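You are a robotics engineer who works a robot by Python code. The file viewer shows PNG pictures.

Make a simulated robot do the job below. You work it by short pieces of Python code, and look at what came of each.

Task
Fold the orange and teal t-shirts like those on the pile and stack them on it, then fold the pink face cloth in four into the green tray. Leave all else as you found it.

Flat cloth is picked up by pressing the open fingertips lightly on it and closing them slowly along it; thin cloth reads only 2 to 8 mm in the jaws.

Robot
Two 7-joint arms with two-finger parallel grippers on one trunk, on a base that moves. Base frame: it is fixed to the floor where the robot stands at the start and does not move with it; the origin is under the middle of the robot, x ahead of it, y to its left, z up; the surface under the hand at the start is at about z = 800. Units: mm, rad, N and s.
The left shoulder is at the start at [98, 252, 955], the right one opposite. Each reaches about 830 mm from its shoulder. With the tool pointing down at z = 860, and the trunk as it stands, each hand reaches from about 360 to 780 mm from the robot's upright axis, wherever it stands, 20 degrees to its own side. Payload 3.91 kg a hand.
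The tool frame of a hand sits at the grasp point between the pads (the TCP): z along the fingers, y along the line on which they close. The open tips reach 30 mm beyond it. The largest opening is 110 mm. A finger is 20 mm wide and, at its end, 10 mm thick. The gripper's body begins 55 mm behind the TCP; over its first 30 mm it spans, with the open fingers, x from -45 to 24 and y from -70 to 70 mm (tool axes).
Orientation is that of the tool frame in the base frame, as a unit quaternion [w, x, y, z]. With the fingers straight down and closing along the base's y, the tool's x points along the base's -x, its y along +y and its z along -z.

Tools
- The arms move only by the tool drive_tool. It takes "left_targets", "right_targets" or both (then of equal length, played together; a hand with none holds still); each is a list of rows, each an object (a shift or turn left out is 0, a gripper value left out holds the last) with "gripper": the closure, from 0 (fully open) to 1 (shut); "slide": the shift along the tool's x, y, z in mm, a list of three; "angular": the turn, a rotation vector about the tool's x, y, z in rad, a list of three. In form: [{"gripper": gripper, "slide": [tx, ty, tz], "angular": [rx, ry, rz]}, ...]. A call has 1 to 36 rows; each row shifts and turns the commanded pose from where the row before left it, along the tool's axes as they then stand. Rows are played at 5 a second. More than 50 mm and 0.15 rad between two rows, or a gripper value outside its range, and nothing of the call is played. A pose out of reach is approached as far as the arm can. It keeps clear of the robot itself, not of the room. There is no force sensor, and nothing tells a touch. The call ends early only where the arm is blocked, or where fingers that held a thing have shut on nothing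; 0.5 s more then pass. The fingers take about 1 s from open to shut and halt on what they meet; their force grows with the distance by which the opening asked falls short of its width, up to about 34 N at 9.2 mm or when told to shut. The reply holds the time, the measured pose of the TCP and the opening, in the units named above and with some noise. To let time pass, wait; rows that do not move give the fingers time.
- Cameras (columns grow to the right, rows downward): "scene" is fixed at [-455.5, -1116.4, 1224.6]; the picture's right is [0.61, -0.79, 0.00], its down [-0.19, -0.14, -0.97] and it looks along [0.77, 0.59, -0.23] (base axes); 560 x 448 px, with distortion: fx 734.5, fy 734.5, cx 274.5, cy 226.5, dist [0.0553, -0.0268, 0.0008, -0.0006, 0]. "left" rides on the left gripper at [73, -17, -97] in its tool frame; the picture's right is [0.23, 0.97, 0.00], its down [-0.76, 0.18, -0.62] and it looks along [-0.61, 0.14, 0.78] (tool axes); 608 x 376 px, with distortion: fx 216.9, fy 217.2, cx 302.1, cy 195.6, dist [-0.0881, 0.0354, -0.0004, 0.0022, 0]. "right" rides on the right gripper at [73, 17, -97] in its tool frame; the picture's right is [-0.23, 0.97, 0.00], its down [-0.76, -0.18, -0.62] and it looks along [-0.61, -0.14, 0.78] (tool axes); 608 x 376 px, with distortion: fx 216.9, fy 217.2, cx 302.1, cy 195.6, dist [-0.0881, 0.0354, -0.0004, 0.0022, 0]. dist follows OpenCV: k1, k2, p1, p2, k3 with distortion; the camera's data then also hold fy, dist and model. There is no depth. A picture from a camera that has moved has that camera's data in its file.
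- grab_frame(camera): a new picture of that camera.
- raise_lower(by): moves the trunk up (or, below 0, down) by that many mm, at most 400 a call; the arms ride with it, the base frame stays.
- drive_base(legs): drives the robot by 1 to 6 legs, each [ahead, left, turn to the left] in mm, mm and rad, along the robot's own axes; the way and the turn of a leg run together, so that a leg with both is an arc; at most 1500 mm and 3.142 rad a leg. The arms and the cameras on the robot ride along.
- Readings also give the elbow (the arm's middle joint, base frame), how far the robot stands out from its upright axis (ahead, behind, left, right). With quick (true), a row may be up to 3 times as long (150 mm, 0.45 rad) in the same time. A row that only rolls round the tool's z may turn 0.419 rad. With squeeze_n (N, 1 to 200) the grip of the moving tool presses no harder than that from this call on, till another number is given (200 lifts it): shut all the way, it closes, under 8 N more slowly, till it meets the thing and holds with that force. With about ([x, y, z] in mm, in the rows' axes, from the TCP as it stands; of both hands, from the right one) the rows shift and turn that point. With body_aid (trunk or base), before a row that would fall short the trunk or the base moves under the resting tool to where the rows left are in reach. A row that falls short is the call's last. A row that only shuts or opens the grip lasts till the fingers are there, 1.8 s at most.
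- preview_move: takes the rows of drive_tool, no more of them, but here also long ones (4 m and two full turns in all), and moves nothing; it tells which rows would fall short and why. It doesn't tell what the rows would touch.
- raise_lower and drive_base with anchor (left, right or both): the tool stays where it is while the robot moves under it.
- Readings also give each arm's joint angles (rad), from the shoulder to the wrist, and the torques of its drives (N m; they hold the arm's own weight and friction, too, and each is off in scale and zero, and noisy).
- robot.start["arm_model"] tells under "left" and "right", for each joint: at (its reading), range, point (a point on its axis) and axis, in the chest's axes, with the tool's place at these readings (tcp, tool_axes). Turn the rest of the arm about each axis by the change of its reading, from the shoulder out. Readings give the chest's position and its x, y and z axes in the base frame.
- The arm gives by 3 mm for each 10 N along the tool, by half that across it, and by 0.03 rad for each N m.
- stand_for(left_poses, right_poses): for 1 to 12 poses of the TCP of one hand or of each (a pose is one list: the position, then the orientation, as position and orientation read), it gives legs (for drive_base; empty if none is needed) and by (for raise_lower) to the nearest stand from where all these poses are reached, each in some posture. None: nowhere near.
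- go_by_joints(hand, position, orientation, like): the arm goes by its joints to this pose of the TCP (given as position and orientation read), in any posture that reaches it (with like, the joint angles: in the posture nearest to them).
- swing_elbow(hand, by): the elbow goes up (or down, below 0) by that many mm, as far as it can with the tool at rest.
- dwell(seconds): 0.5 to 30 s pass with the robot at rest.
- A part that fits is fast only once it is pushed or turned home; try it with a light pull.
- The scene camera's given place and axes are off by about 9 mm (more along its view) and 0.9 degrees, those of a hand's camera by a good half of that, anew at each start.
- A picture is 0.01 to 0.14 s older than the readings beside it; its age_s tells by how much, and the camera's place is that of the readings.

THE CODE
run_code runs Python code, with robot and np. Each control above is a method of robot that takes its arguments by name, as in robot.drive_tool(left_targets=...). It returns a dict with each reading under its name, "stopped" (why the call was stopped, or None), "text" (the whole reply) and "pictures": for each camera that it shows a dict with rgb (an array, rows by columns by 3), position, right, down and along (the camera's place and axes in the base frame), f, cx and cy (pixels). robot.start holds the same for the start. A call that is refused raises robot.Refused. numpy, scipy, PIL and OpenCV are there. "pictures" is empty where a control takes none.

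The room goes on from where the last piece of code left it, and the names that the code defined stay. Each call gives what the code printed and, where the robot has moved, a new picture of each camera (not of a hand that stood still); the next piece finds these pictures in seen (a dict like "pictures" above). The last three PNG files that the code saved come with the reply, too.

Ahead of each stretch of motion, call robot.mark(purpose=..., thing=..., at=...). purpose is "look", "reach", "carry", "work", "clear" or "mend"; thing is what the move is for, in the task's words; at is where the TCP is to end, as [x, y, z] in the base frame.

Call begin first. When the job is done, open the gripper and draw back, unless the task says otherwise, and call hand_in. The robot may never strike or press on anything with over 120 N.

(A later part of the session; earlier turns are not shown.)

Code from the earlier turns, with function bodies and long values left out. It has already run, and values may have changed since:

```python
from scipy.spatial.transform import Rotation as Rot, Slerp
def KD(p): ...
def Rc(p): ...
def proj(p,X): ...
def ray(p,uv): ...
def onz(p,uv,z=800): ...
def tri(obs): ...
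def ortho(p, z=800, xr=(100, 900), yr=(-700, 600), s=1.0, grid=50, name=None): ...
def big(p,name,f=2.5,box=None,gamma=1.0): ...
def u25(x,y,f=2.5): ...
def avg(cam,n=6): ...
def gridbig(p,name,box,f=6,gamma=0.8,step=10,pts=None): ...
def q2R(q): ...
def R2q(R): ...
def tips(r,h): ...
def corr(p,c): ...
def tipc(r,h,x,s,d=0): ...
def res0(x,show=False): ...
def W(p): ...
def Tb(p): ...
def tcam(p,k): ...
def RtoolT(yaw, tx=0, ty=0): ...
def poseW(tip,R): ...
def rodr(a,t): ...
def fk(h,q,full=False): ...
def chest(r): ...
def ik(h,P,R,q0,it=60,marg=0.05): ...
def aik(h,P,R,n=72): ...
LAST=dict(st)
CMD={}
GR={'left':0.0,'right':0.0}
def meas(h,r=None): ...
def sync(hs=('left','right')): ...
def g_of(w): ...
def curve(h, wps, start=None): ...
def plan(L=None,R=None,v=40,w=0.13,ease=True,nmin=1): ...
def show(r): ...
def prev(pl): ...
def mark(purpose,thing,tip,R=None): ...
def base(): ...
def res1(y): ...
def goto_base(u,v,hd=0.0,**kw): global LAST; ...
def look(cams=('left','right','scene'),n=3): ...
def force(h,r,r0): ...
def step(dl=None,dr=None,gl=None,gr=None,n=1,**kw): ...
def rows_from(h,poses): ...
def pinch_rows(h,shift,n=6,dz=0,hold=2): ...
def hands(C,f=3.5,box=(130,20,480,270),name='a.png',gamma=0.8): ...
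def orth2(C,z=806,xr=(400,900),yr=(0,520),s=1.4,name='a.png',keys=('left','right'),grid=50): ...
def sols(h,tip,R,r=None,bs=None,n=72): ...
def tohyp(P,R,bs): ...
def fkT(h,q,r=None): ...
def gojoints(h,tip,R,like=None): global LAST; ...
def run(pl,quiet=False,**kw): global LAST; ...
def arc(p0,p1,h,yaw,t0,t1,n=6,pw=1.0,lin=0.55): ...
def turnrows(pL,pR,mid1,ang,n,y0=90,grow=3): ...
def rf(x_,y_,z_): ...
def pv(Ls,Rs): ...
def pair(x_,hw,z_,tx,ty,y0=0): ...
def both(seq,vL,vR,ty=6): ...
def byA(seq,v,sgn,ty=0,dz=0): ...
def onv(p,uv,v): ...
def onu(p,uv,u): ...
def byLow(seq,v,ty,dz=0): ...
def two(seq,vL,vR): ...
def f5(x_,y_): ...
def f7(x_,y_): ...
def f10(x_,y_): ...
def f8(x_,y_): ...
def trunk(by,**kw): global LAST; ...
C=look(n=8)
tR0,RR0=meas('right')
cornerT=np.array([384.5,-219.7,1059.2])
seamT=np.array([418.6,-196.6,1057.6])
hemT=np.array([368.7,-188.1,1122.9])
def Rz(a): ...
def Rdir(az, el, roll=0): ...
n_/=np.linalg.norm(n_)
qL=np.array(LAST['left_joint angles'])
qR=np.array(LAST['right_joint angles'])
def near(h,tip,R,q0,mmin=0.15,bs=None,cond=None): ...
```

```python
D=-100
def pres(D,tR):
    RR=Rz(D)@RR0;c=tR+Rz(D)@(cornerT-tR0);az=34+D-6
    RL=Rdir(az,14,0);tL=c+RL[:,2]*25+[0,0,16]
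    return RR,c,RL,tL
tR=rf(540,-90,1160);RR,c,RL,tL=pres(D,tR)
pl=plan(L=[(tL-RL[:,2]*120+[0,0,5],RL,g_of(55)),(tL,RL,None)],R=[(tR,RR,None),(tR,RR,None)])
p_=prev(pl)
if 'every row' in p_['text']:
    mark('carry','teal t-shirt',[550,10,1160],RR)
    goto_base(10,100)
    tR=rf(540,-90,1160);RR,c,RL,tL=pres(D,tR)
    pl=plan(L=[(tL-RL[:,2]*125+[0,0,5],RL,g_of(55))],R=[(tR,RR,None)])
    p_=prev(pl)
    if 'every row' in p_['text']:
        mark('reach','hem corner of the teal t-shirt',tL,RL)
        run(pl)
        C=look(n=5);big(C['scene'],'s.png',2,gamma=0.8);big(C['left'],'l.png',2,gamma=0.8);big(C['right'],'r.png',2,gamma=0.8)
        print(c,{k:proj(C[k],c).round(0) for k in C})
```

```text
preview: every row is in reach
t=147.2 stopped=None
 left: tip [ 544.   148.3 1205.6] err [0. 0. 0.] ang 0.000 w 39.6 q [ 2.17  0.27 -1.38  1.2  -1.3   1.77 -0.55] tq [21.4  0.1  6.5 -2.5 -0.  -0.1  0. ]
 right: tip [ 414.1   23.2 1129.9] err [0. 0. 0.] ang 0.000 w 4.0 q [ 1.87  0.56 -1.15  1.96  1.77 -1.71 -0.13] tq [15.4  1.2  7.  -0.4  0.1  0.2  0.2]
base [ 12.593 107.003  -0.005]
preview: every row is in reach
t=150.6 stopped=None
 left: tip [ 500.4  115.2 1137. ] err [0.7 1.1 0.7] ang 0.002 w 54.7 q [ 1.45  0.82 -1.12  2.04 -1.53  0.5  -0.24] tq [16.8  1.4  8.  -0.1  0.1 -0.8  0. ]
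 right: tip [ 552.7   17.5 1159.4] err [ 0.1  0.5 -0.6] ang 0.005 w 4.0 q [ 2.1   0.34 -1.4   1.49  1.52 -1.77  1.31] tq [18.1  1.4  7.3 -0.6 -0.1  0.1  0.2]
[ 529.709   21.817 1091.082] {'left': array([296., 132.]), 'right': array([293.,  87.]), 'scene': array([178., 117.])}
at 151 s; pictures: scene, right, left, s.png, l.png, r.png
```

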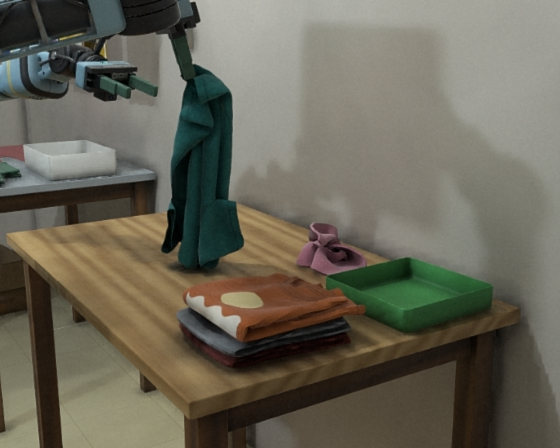

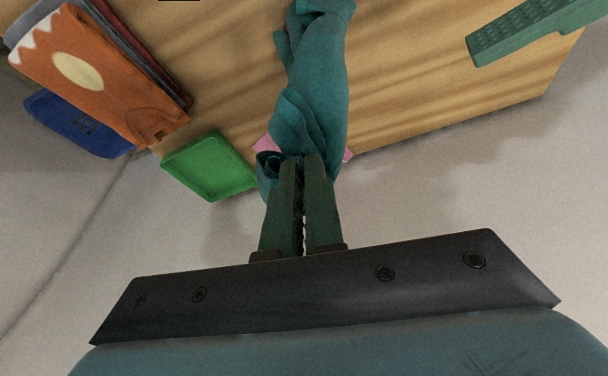

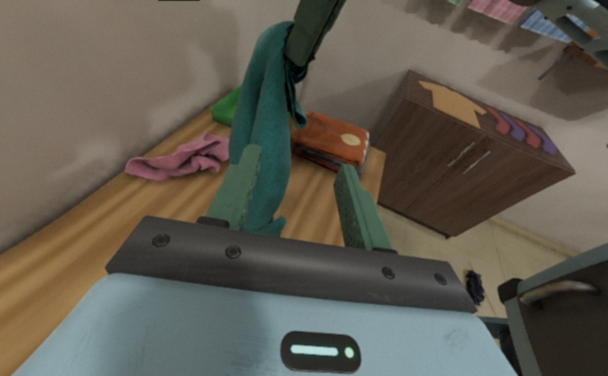

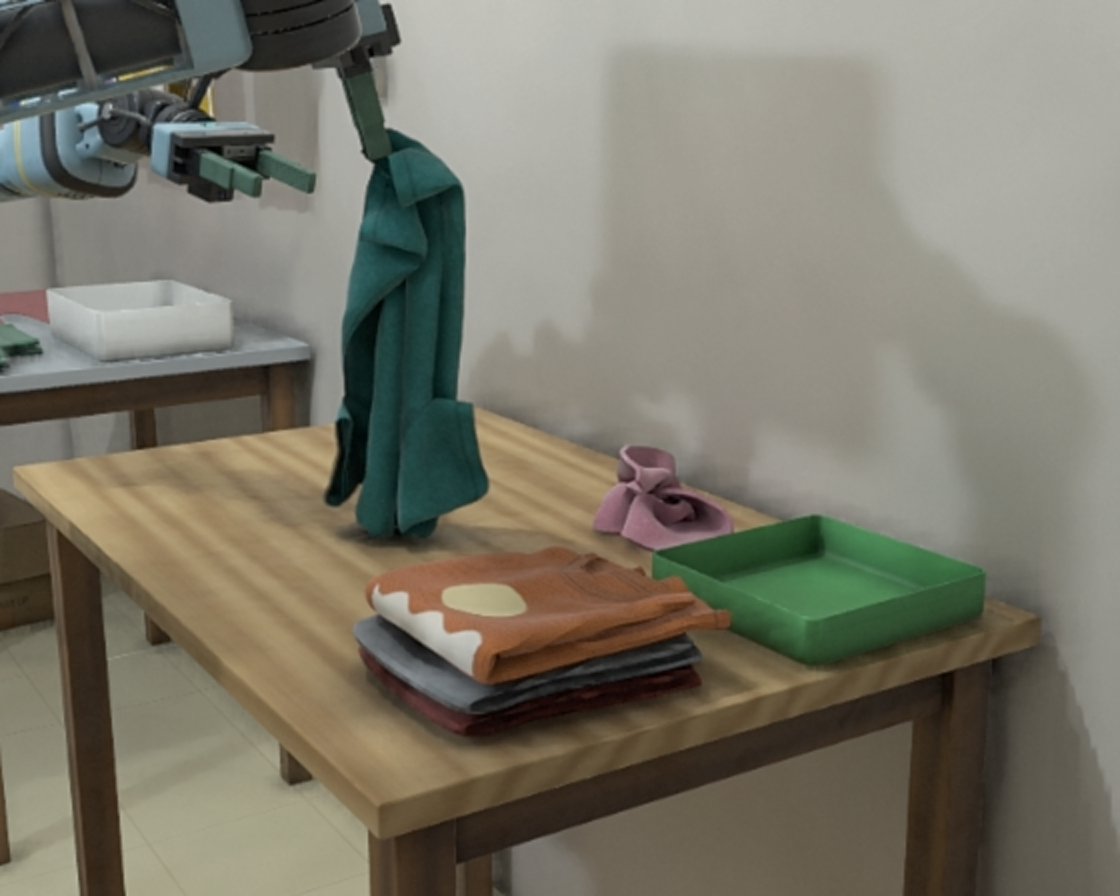

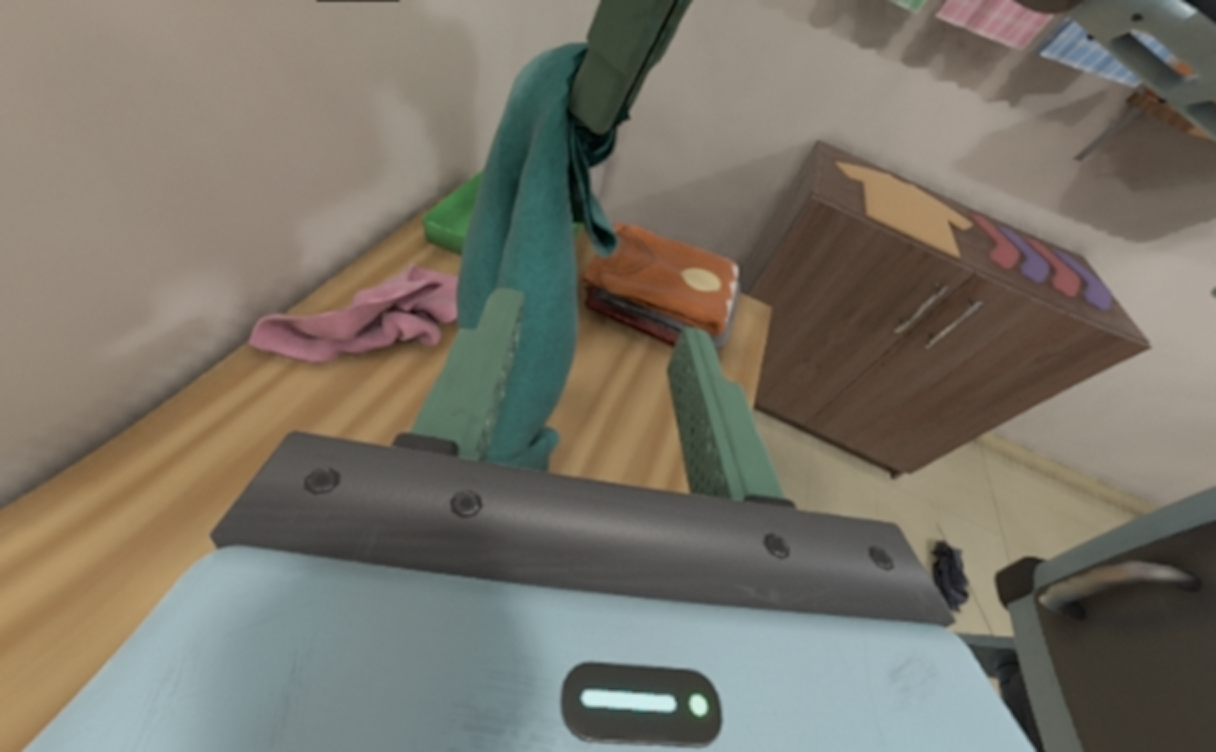

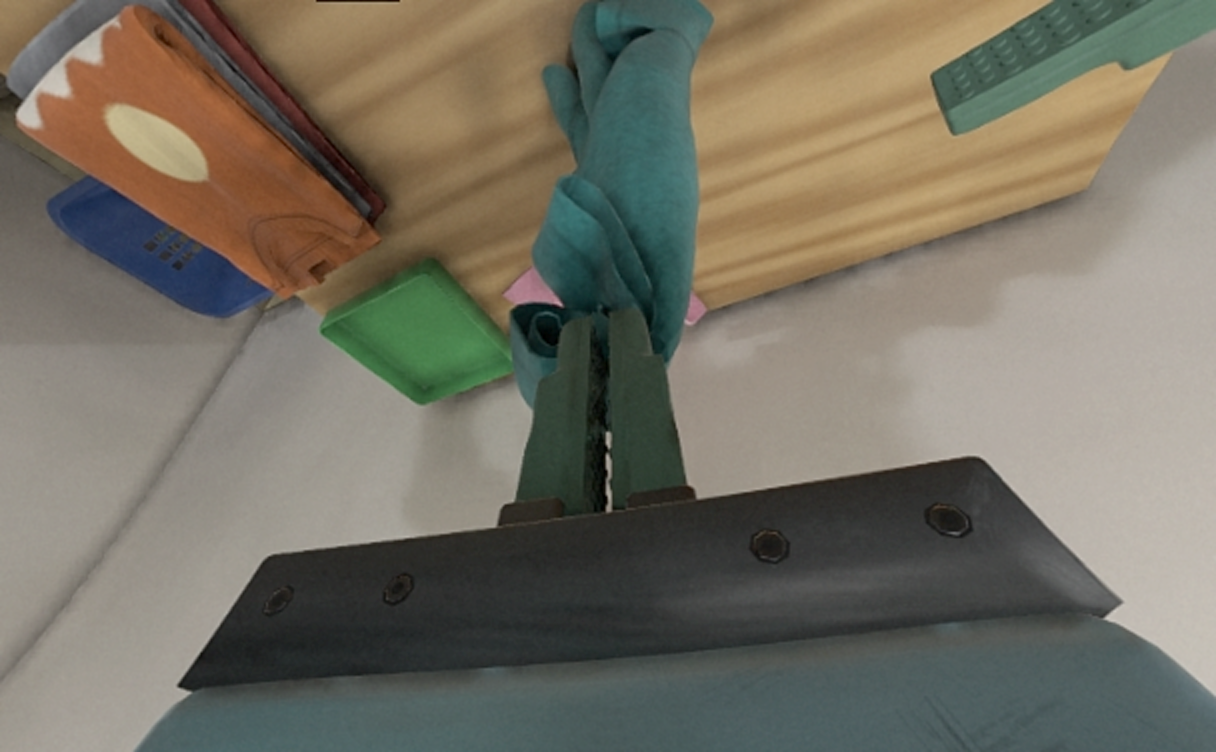

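```python
gridbig(C['scene'],'s.png',(150,50,250,180),f=8,gamma=0.55)
gridbig(C['right'],'r.png',(240,40,370,210),f=6,gamma=0.6)
gridbig(C['left'],'l.png',(220,10,360,190),f=6,gamma=0.6)
```

```text
at 151 s; pictures: s.png, r.png, l.png
```

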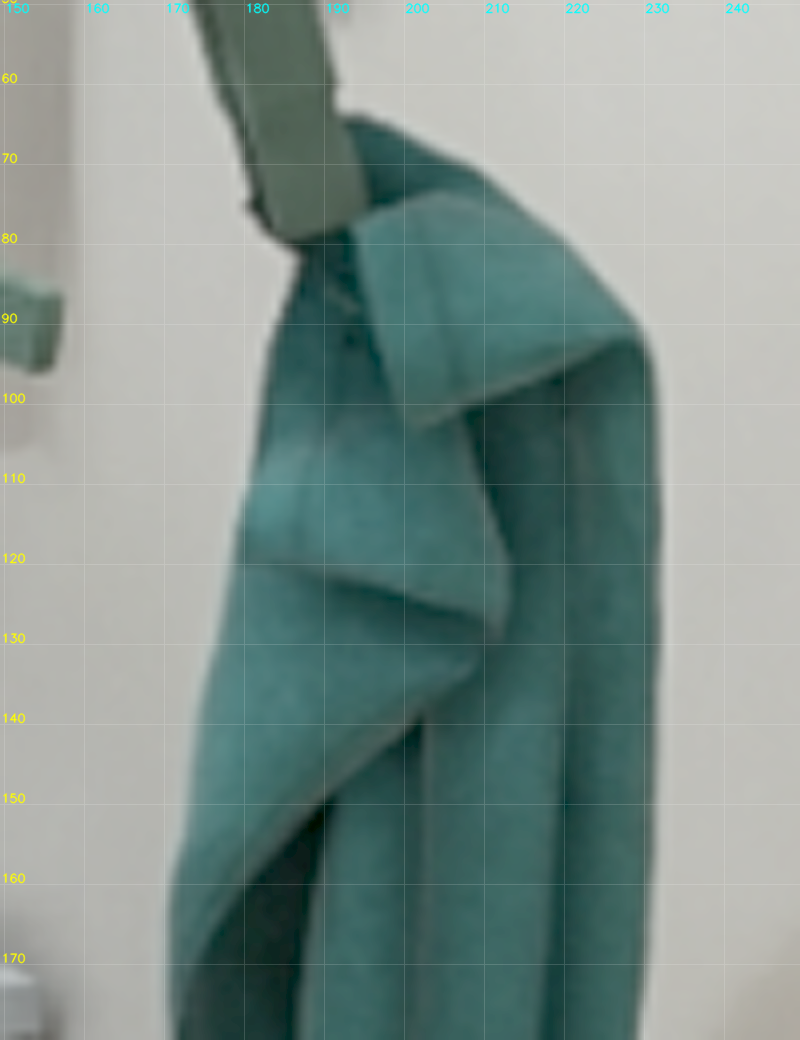

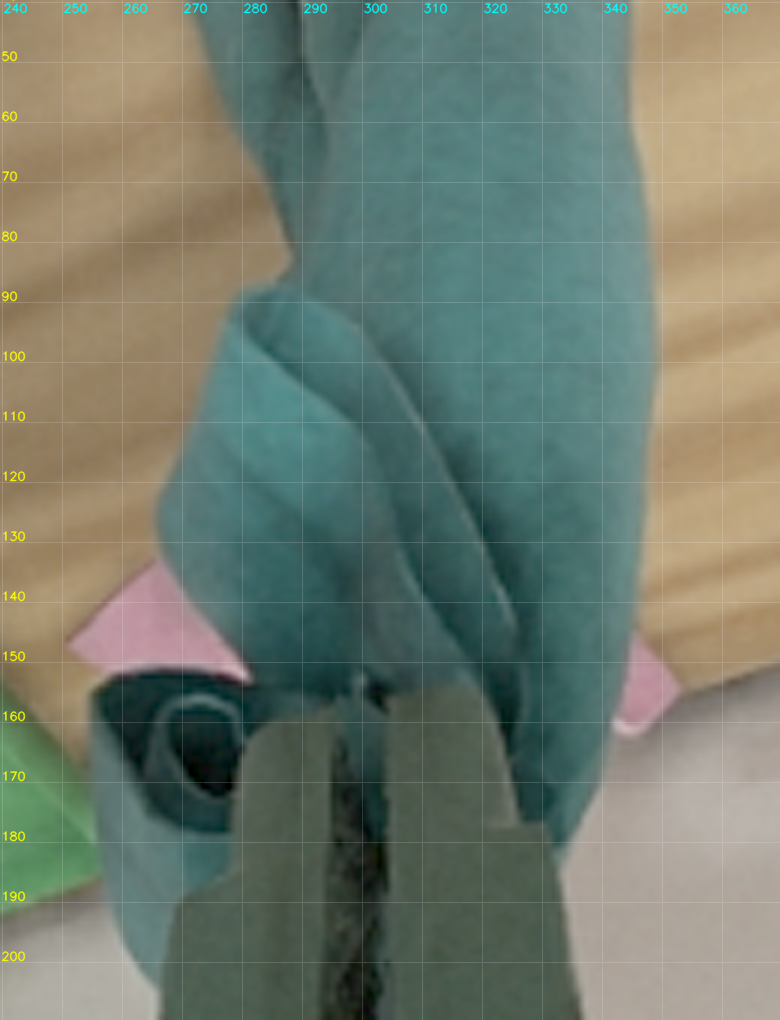

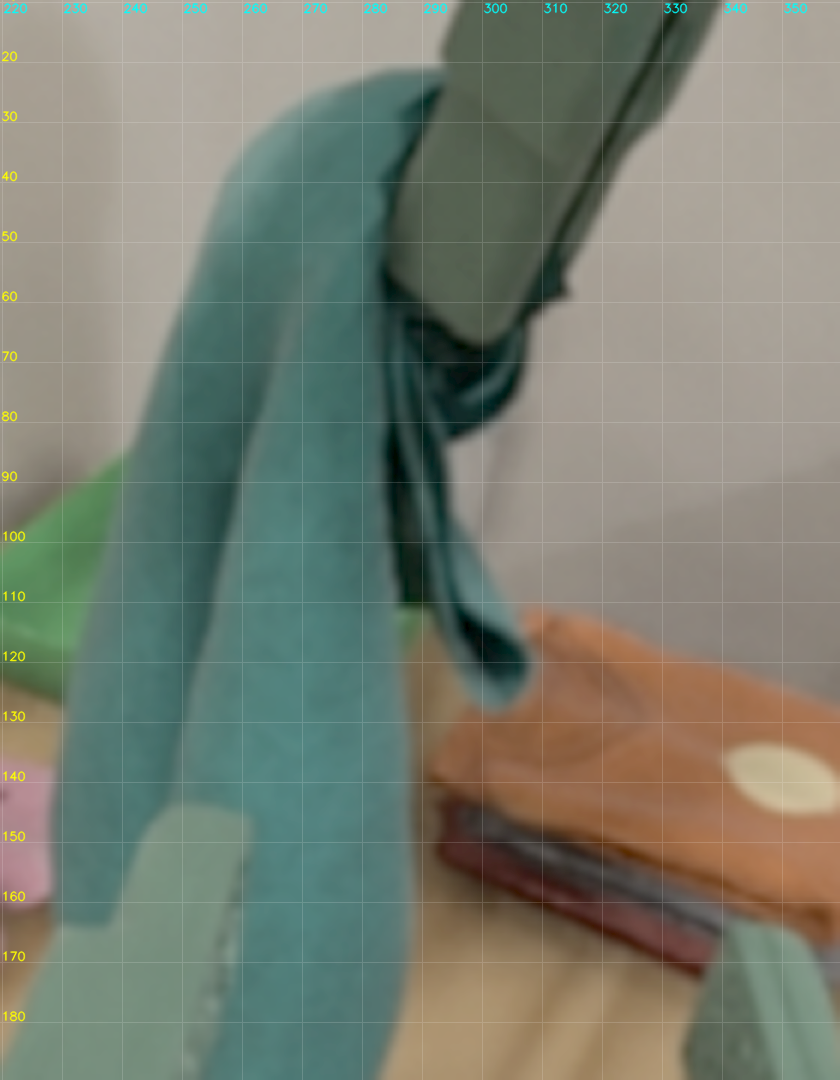

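```python
cA,e=tri([(C['right'],(280,90)),(C['left'],(305,124)),(C['scene'],(179,119))]);print('corner',cA.round(1),e)
print(tri([(C['right'],(280,90)),(C['left'],(305,124))]))
sA,e=tri([(C['right'],(265,125)),(C['scene'],(213,126))]);print('seam bend',sA.round(1),e,proj(C['left'],sA).round(0))
fA,e=tri([(C['right'],(255,155)),(C['scene'],(200,102))]);print('far corner',fA.round(1),e)
print(tri([(C['right'],(300,95)),(C['left'],(295,117))]))
print(tri([(C['right'],(299,111)),(C['left'],(294,107))]))
print(tri([(C['right'],(325,145)),(C['left'],(285,80))]))
tl,Rl=meas('left');print(tl,Rl.round(2))
for nm,P in(('corner',cA),('seam',sA)):
    print(nm,(Rl.T@(P-tl)).round(1))
# body silhouette in left cam at several depths, in tool frame
for uv in((286,120),(287,135),(288,160),(293,113),(297,123),(308,120),(303,128)):
    d=ray(C['left'],uv);o=C['left']['position']
    print(uv,[ (Rl.T@(o+d*(zz-(Rl.T@(o-tl))[2])/(Rl.T@d)[2]-tl)).round(0) for zz in(70,100,130)])
```

```text
corner [ 525.6    9.3 1092.7] [2.9, 4.3, 3.6]
(array([ 523.614,   13.738, 1100.841]), [0.0, 0.0])
seam bend [ 567.5  -25.8 1073.6] [7.0, 7.0] [280. 114.]
far corner [ 552.7  -23.8 1121.6] [2.2, 2.2]
(array([ 531.154,   27.164, 1111.566]), [2.6, 2.6])
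(array([ 536.681,   23.333, 1119.977]), [1.6, 1.6])
(array([ 548.584,   35.122, 1149.249]), [0.5, 0.5])
[ 500.376  115.204 1136.988] [[ 0.07 -0.95  0.3 ]
 [-0.23 -0.31 -0.92]
 [ 0.97 -0.   -0.24]]
corner [-16.9   8.8 115.9]
seam [-24.3 -20.3 165.6]
(286, 120) [array([  3., -13.,  70.]), array([ -7., -13., 100.]), array([-18., -12., 130.])]
(287, 135) [array([-11., -10.,  70.]), array([-24.,  -8., 100.]), array([-37.,  -7., 130.])]
(288, 160) [array([-38.,  -3.,  70.]), array([-55.,  -1., 100.]), array([-72.,   2., 130.])]
(293, 113) [array([11., -9., 70.]), array([  2.,  -7., 100.]), array([ -8.,  -6., 130.])]
(297, 123) [array([ 3., -3., 70.]), array([ -8.,  -1., 100.]), array([-19.,   2., 130.])]
(308, 120) [array([ 8.,  7., 70.]), array([ -2.,  10., 100.]), array([-12.,  14., 130.])]
(303, 128) [array([-0.,  4., 70.]), array([-12.,   7., 100.]), array([-23.,  10., 130.])]
at 151 s; pictures: none, as the robot has not moved
```

```python
tr,Rr=meas('right')
pts={}
for sx in(10,-10):
    for sy in(-12,-2,2,12):
        pts[(sx,sy)]=tr+Rr@np.array([sx,sy,0])
P=np.array(list(pts.values()))
ft=np.array([tl+Rl@np.array([sx,sy,0]) for sx in(10,-10) for sy in(-37.3,-27.3,27.3,37.3)])
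gridbig(C['scene'],'s.png',(110,50,230,140),f=8,gamma=0.55,pts=np.vstack([proj(C['scene'],P),proj(C['scene'],ft)]))
gridbig(C['left'],'l.png',(230,20,370,190),f=6,gamma=0.6,pts=np.vstack([proj(C['left'],P),proj(C['left'],ft)]))
gridbig(C['right'],'r.png',(250,10,520,190),f=4,gamma=0.6,pts=np.vstack([proj(C['right'],P),proj(C['right'],ft)]))
```

```text
at 151 s; pictures: s.png, l.png, r.png
```

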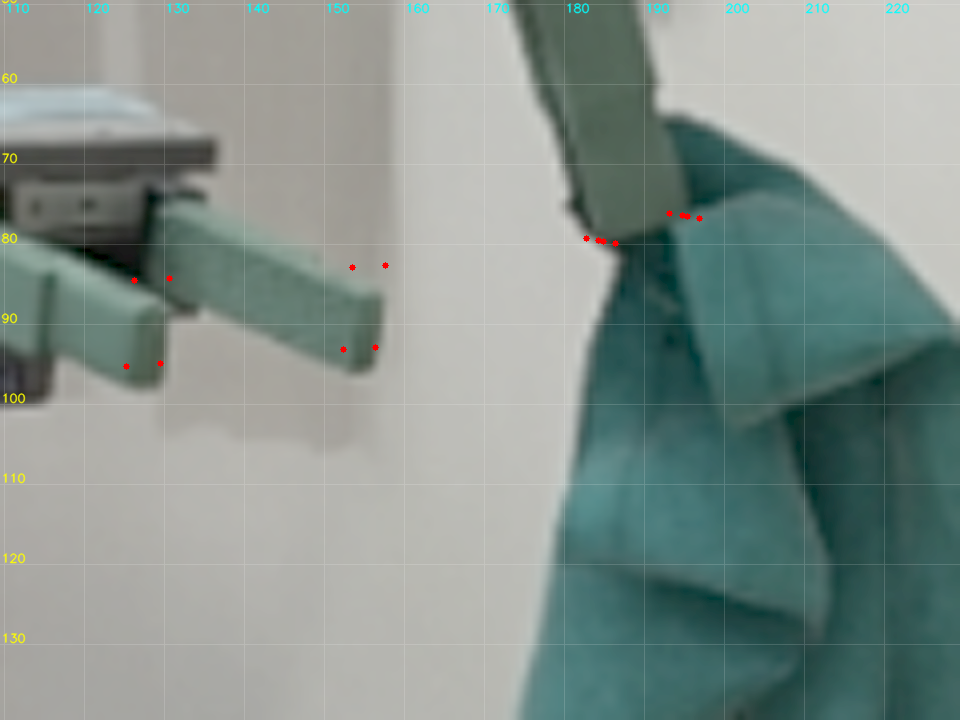

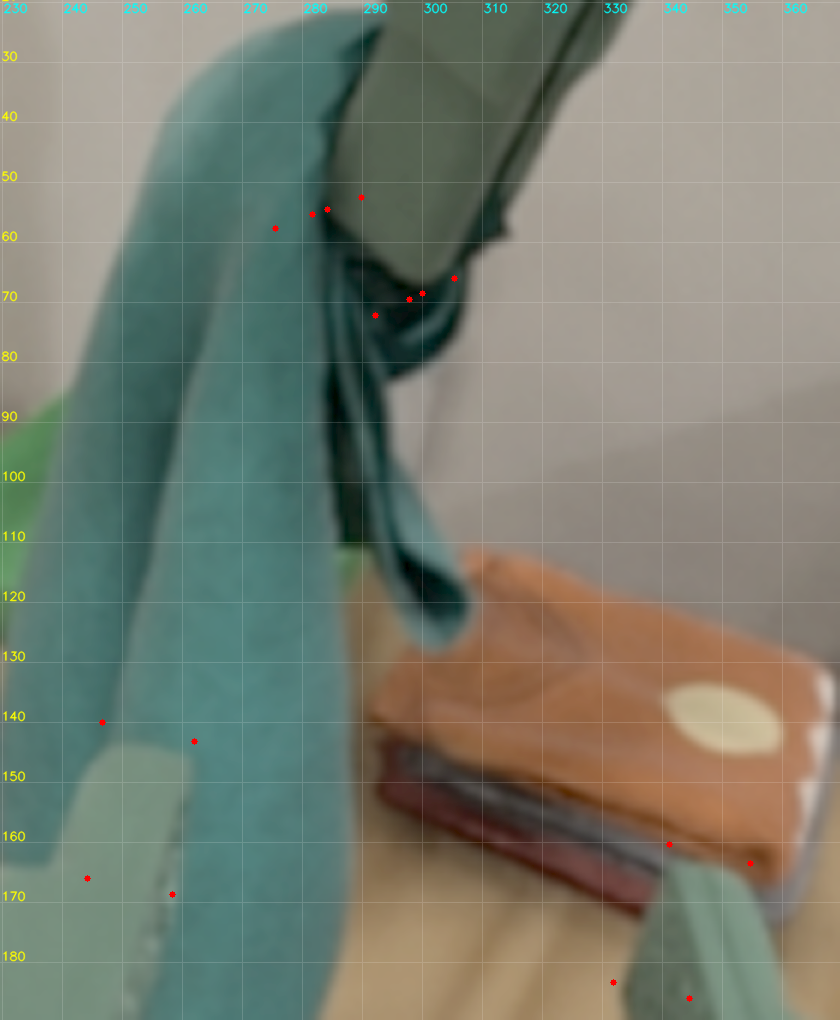

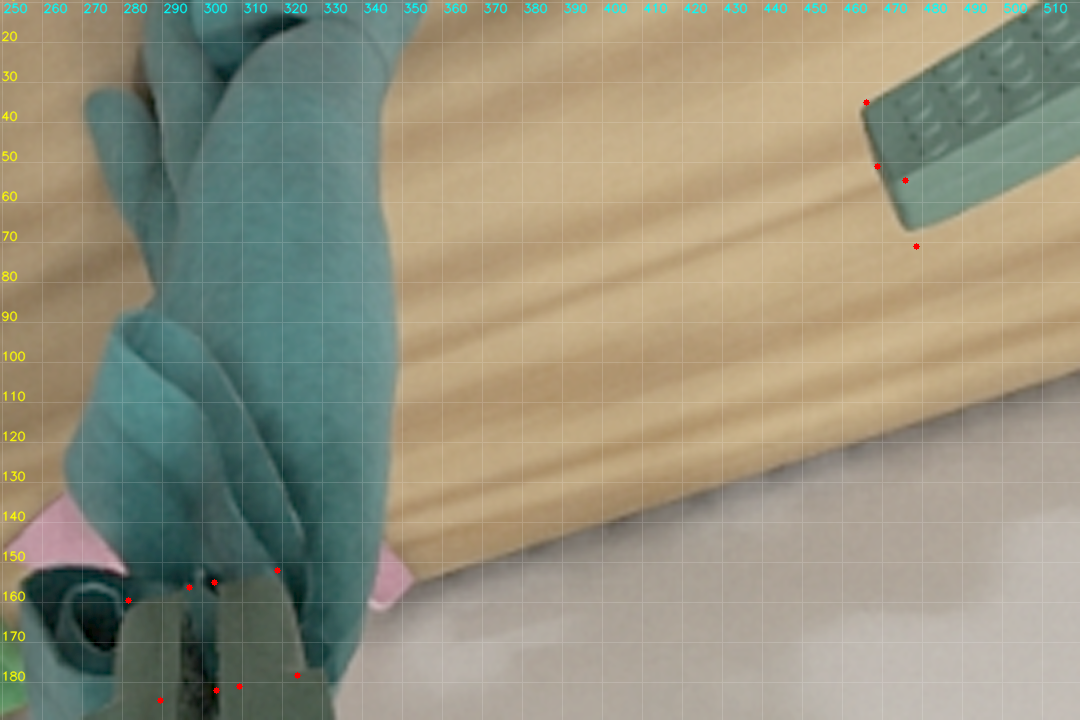

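```python
RL=Rdir(-52,14,-22)
G0=np.array([529,17,1109.])
tL=G0+RL[:,1]*10
Q=near('left',tL+RL[:,2]*24,RL,np.array(LAST['left_joint angles']));print(Q)
pl=plan(L=[(tL-RL[:,2]*22,RL,g_of(40))],v=30)
pl2=plan(L=[(tL-RL[:,2]*22,RL,g_of(40)),(tL+RL[:,2]*25,RL,None)],v=30)
p_=prev(pl2)
if 'every row' in p_['text']:
    run(pl)
    C=look(n=5)
    tl,Rl=meas('left');ft=np.array([tl+Rl@np.array([sx,sy,47]) for sx in(10,-10) for sy in(-30,-20,20,30)])
    gridbig(C['scene'],'s.png',(110,40,250,160),f=7,gamma=0.55)
    gridbig(C['left'],'l.png',(200,10,400,220),f=5,gamma=0.6,pts=proj(C['left'],ft))
    gridbig(C['right'],'r.png',(230,0,430,200),f=5,gamma=0.6)
```

```text
(array([ 1.089,  0.199, -0.85 ,  1.958, -2.655,  0.935,  0.712]), np.float64(0.20781502004212227))
preview: every row is in reach
t=154.5 stopped=None
 left: tip [ 509.9   28.4 1116.8] err [ 0.8  1.  -1.2] ang 0.007 w 41.4 q [ 1.22  0.41 -0.99  2.12 -2.65  0.91  0.97] tq [16.8 -1.4  6.7  2.1 -0.4 -0.6 -0. ]
 right: tip [ 552.4   17.9 1159.2] err [-0.2  0.9 -0.8] ang 0.001 w 4.0 q [ 2.1   0.34 -1.4   1.49  1.52 -1.78  1.31] tq [18.6  1.6  7.5 -0.8 -0.  -0.1  0.2]
at 155 s; pictures: scene, left, s.png, l.png, r.png
```

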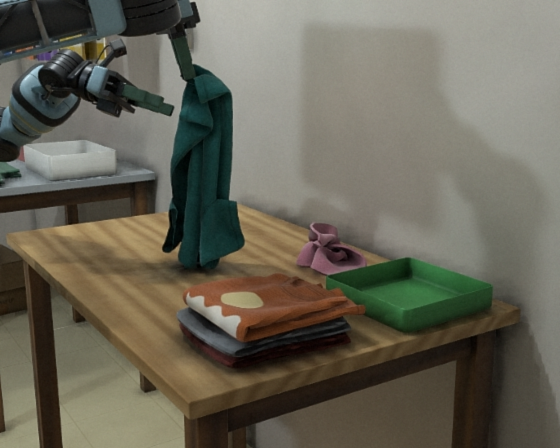

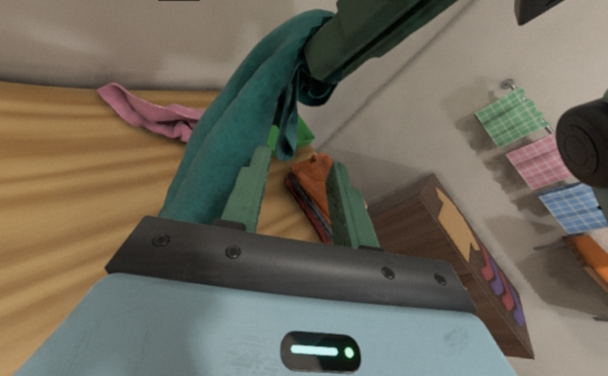

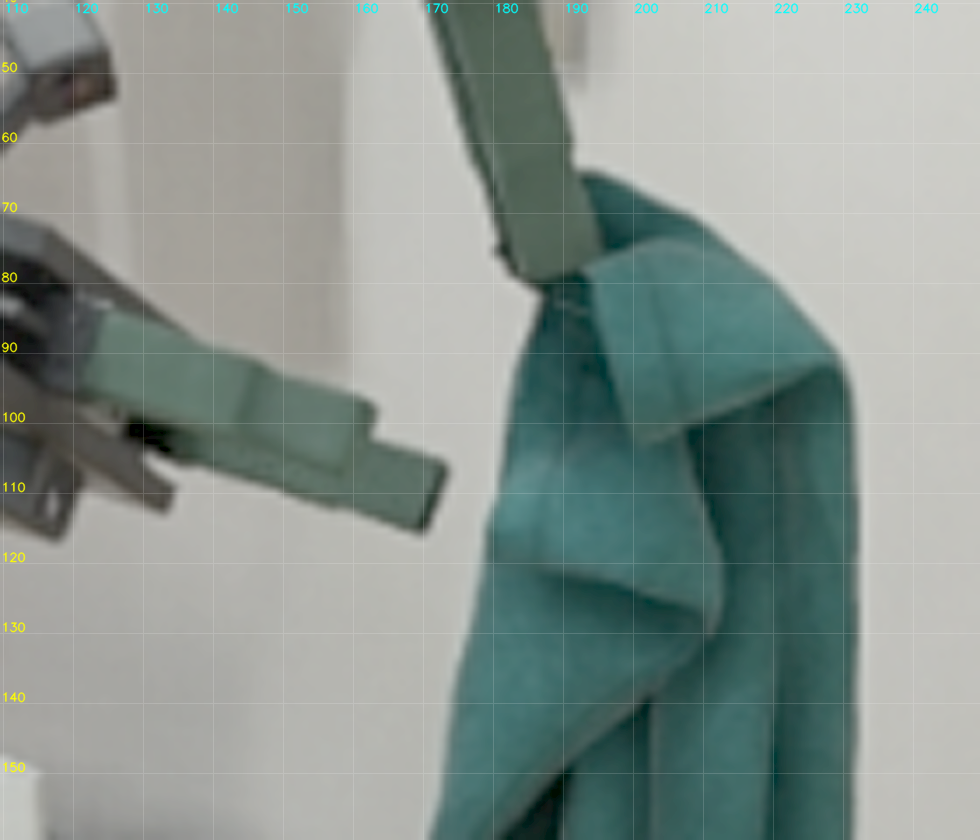

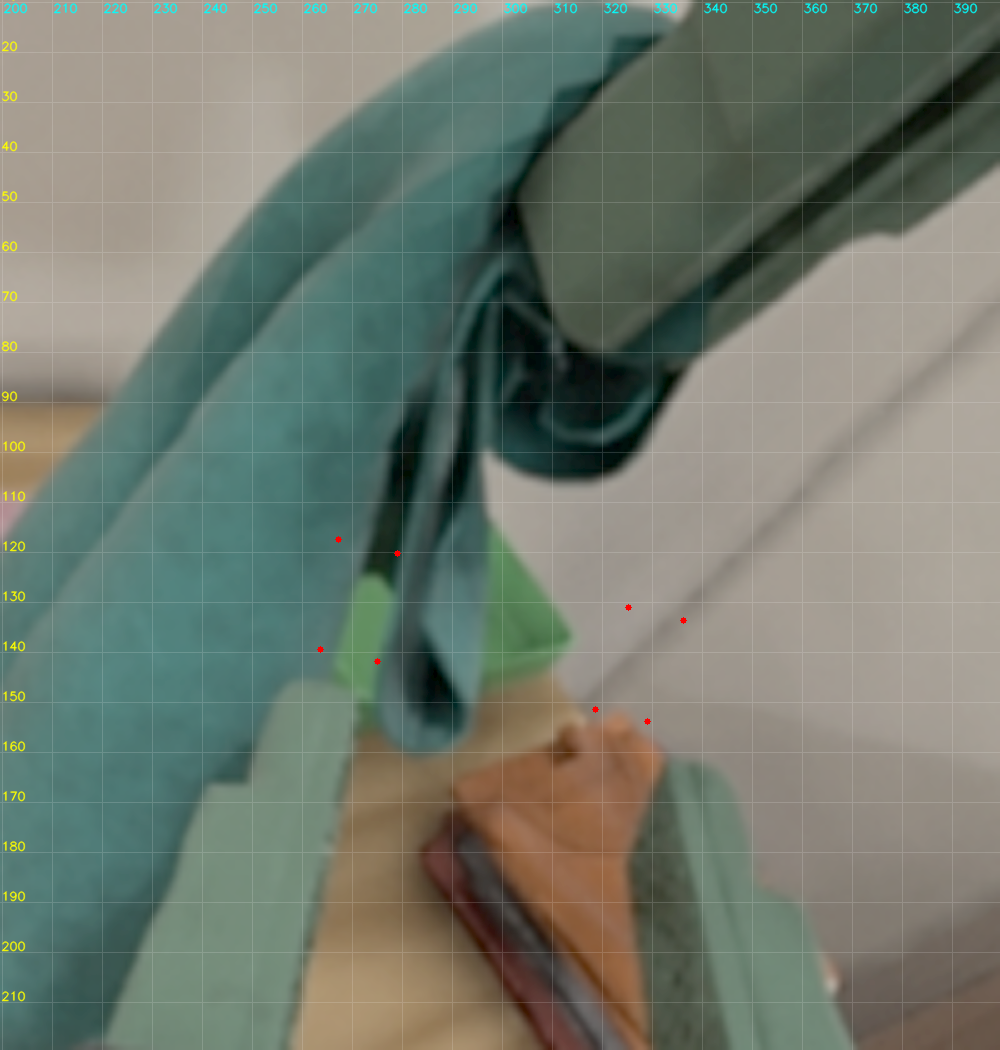

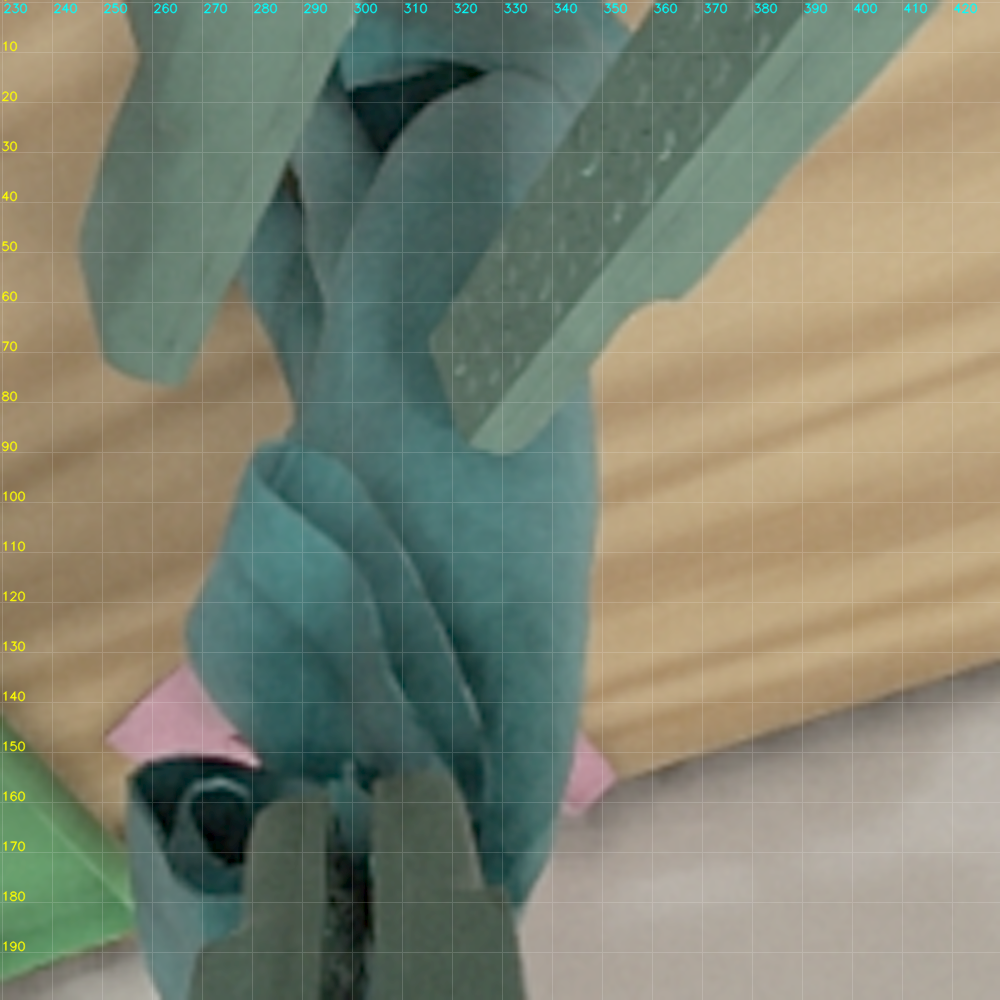

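```python
t0,_=CMD['left']
a=t0+RL@np.array([1,-4,24]);b=t0+RL@np.array([2,-4,49]);c_=b+RL@np.array([0,-3,0])
pl={'left':[((t0+a)/2+RL@np.array([0,-1.5,0]),RL,GR['left']),(a,RL,None),((a+b)/2,RL,None),(b,RL,None),((b+c_)/2,RL,g_of(25)),(c_,RL,g_of(10)),(c_,RL,1.0)]}
p_=prev(pl)
if 'every row' in p_['text']:
    run(pl)
    C=look(n=5)
    gridbig(C['scene'],'s.png',(110,40,250,160),f=7,gamma=0.55)
    gridbig(C['left'],'l.png',(200,10,400,250),f=4,gamma=0.6)
    gridbig(C['right'],'r.png',(230,0,430,200),f=5,gamma=0.6)
```

```text
preview: every row is in reach
t=161.5 stopped=None
 left: tip [ 545.    -4.6 1104.8] err [ 1.   0.8 -0.6] ang 0.002 w 2.9 q [ 1.25  0.31 -1.01  1.94 -2.66  0.83  0.91] tq [17.5 -2.   6.7  2.3 -0.4 -0.8  0. ]
 right: tip [ 552.5   17.7 1159.3] err [-0.1  0.7 -0.7] ang 0.001 w 4.0 q [ 2.1   0.34 -1.4   1.49  1.52 -1.78  1.31] tq [18.4  1.1  7.3 -0.7 -0.1 -0.   0.2]
at 162 s; pictures: scene, left, s.png, l.png, r.png
```

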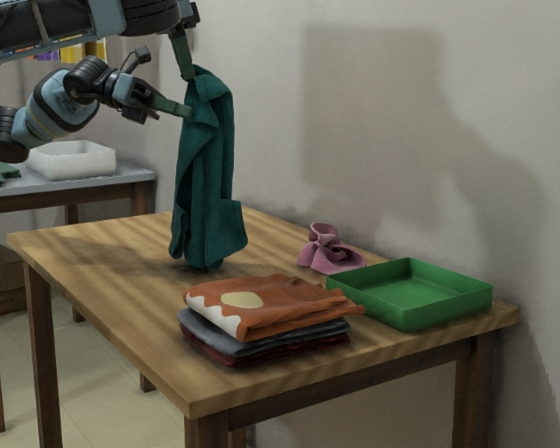

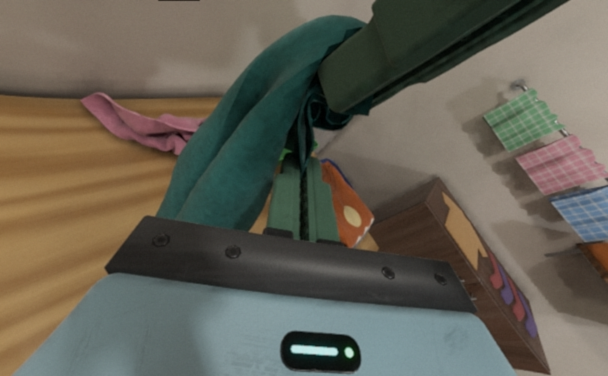

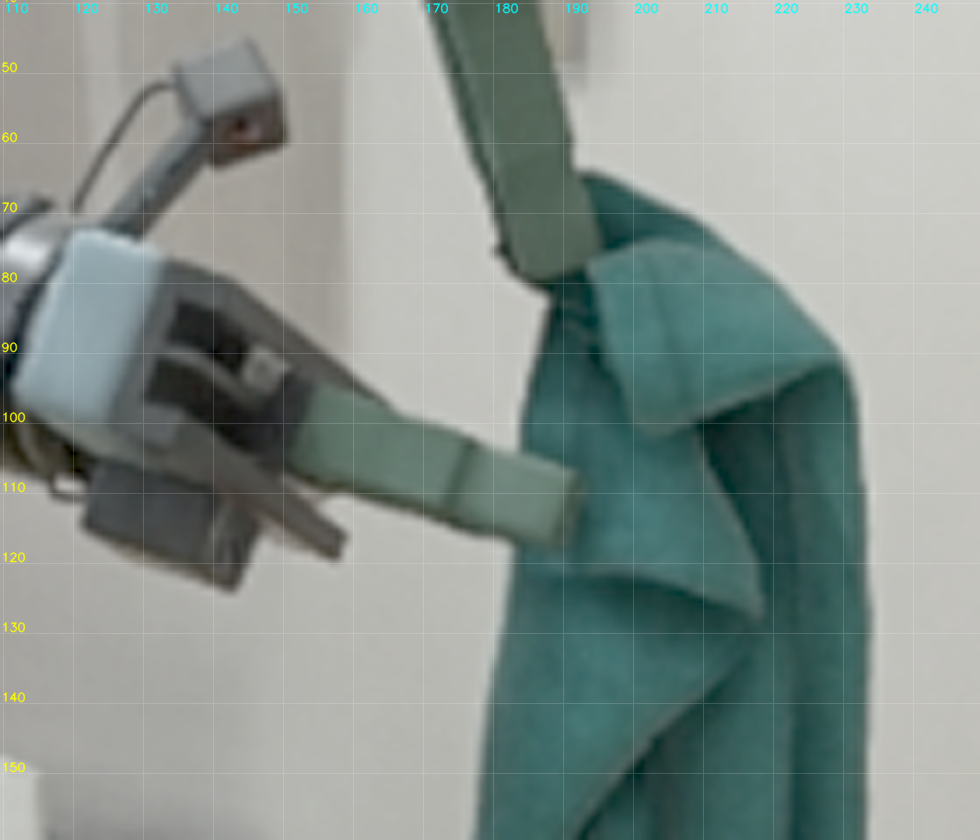

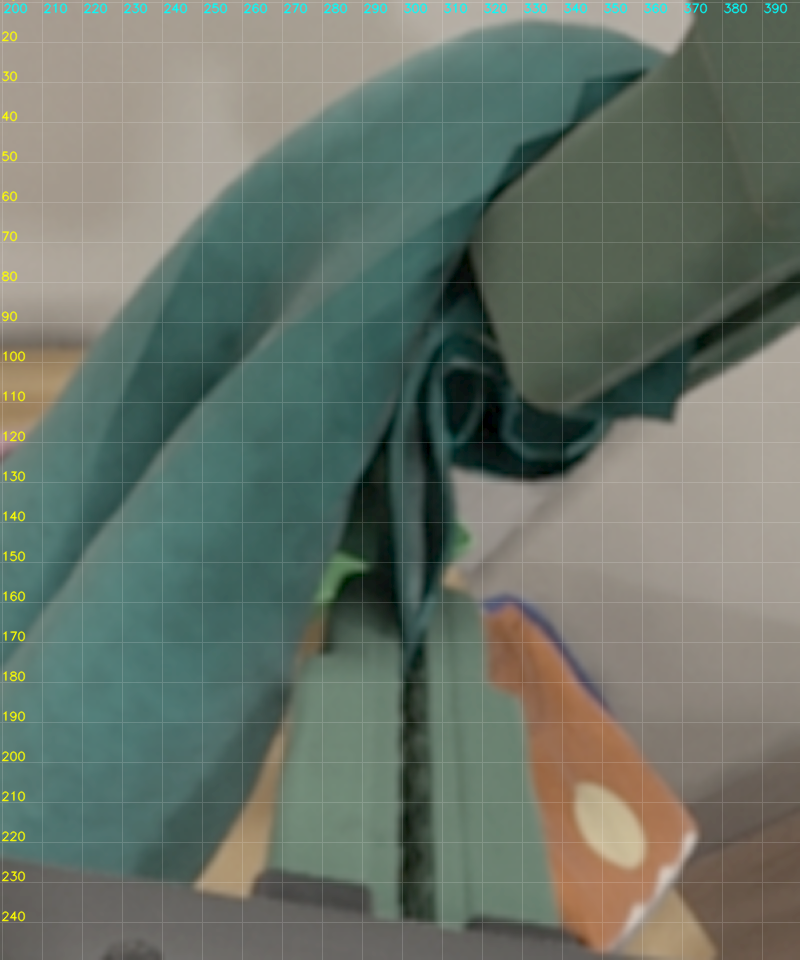

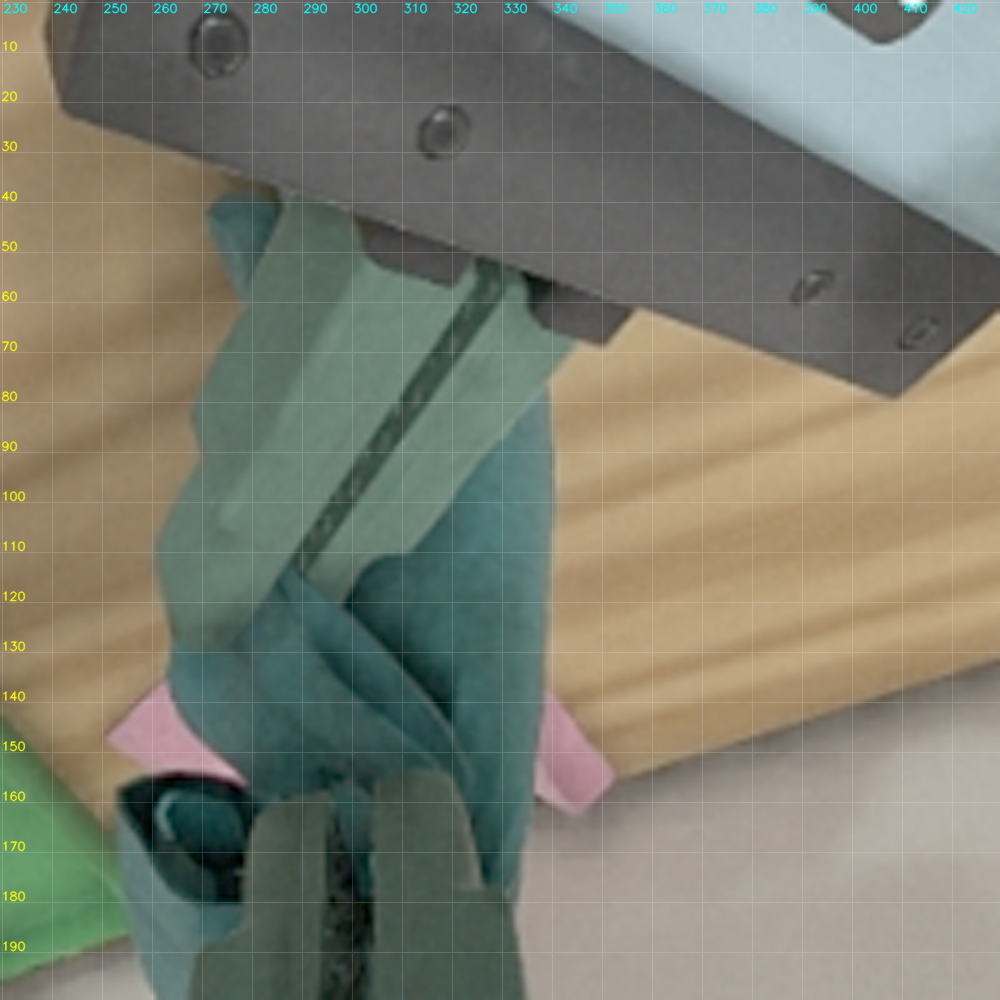

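```python
RL1=Rdir(-72,32,-8);RL2=RtoolT(90,0,38)
tr,Rr=CMD['right']
Lw=[((535,60,1125),Rdir(-62,22,-15),None),((535,105,1165),RL1,None),((538,120,1210),Rdir(-82,42,-3),None),((540,120,1275),RL2,None),((540,120,1280),RL2,None)]
Rw=[(tr,Rr,None),(tr+[0,0,3],Rr,1.0),(tr+[0,-15,15],Rr,g_of(50)),((535,-80,1150),RtoolT(35,0,-22),g_of(50)),((520,-110,1070),RtoolT(75,0,-35),g_of(50))]
pl=plan(L=Lw,R=Rw,v=[35,30,15,40,40])
print(len(pl['left']),[round(e[2],2) for e in pl['right']])
p_=prev(pl)
if 'every row' in p_['text']:
    mark('work','teal t-shirt',(540,120,1280),RL2)
    run(pl)
    C=look(n=5);big(C['scene'],'s.png',2,gamma=0.7);big(C['left'],'l.png',2,gamma=0.8);big(C['right'],'r.png',2,gamma=0.8)
```

```text
21 [np.float64(1.0), np.float64(1.0), np.float64(1.0), np.float64(1.0), np.float64(1.0), np.float64(0.88), np.float64(0.74), np.float64(0.6), np.float64(0.55), np.float64(0.55), np.float64(0.55), np.float64(0.55), np.float64(0.55), np.float64(0.55), np.float64(0.55), np.float64(0.55), np.float64(0.55), np.float64(0.55), np.float64(0.55), np.float64(0.55), np.float64(0.55)]
preview: every row is in reach
t=166.1 stopped=None
 left: tip [ 541.   120.8 1279.5] err [ 1.   0.8 -0.5] ang 0.004 w 2.9 q [ 2.05  0.35 -1.05  1.25 -1.22  1.61 -0.51] tq [21.7 -0.7  6.6 -1.2  0.3 -0.5 -0. ]
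 right: tip [ 520.5 -109.6 1069.8] err [ 0.5  0.4 -0.2] ang 0.004 w 49.7 q [ 1.67  0.99 -1.17  1.78  1.82 -1.29 -0.56] tq [14.9  2.9  8.   1.   0.4  0.4  0.2]
at 166 s; pictures: scene, right, left, s.png, l.png, r.png
```

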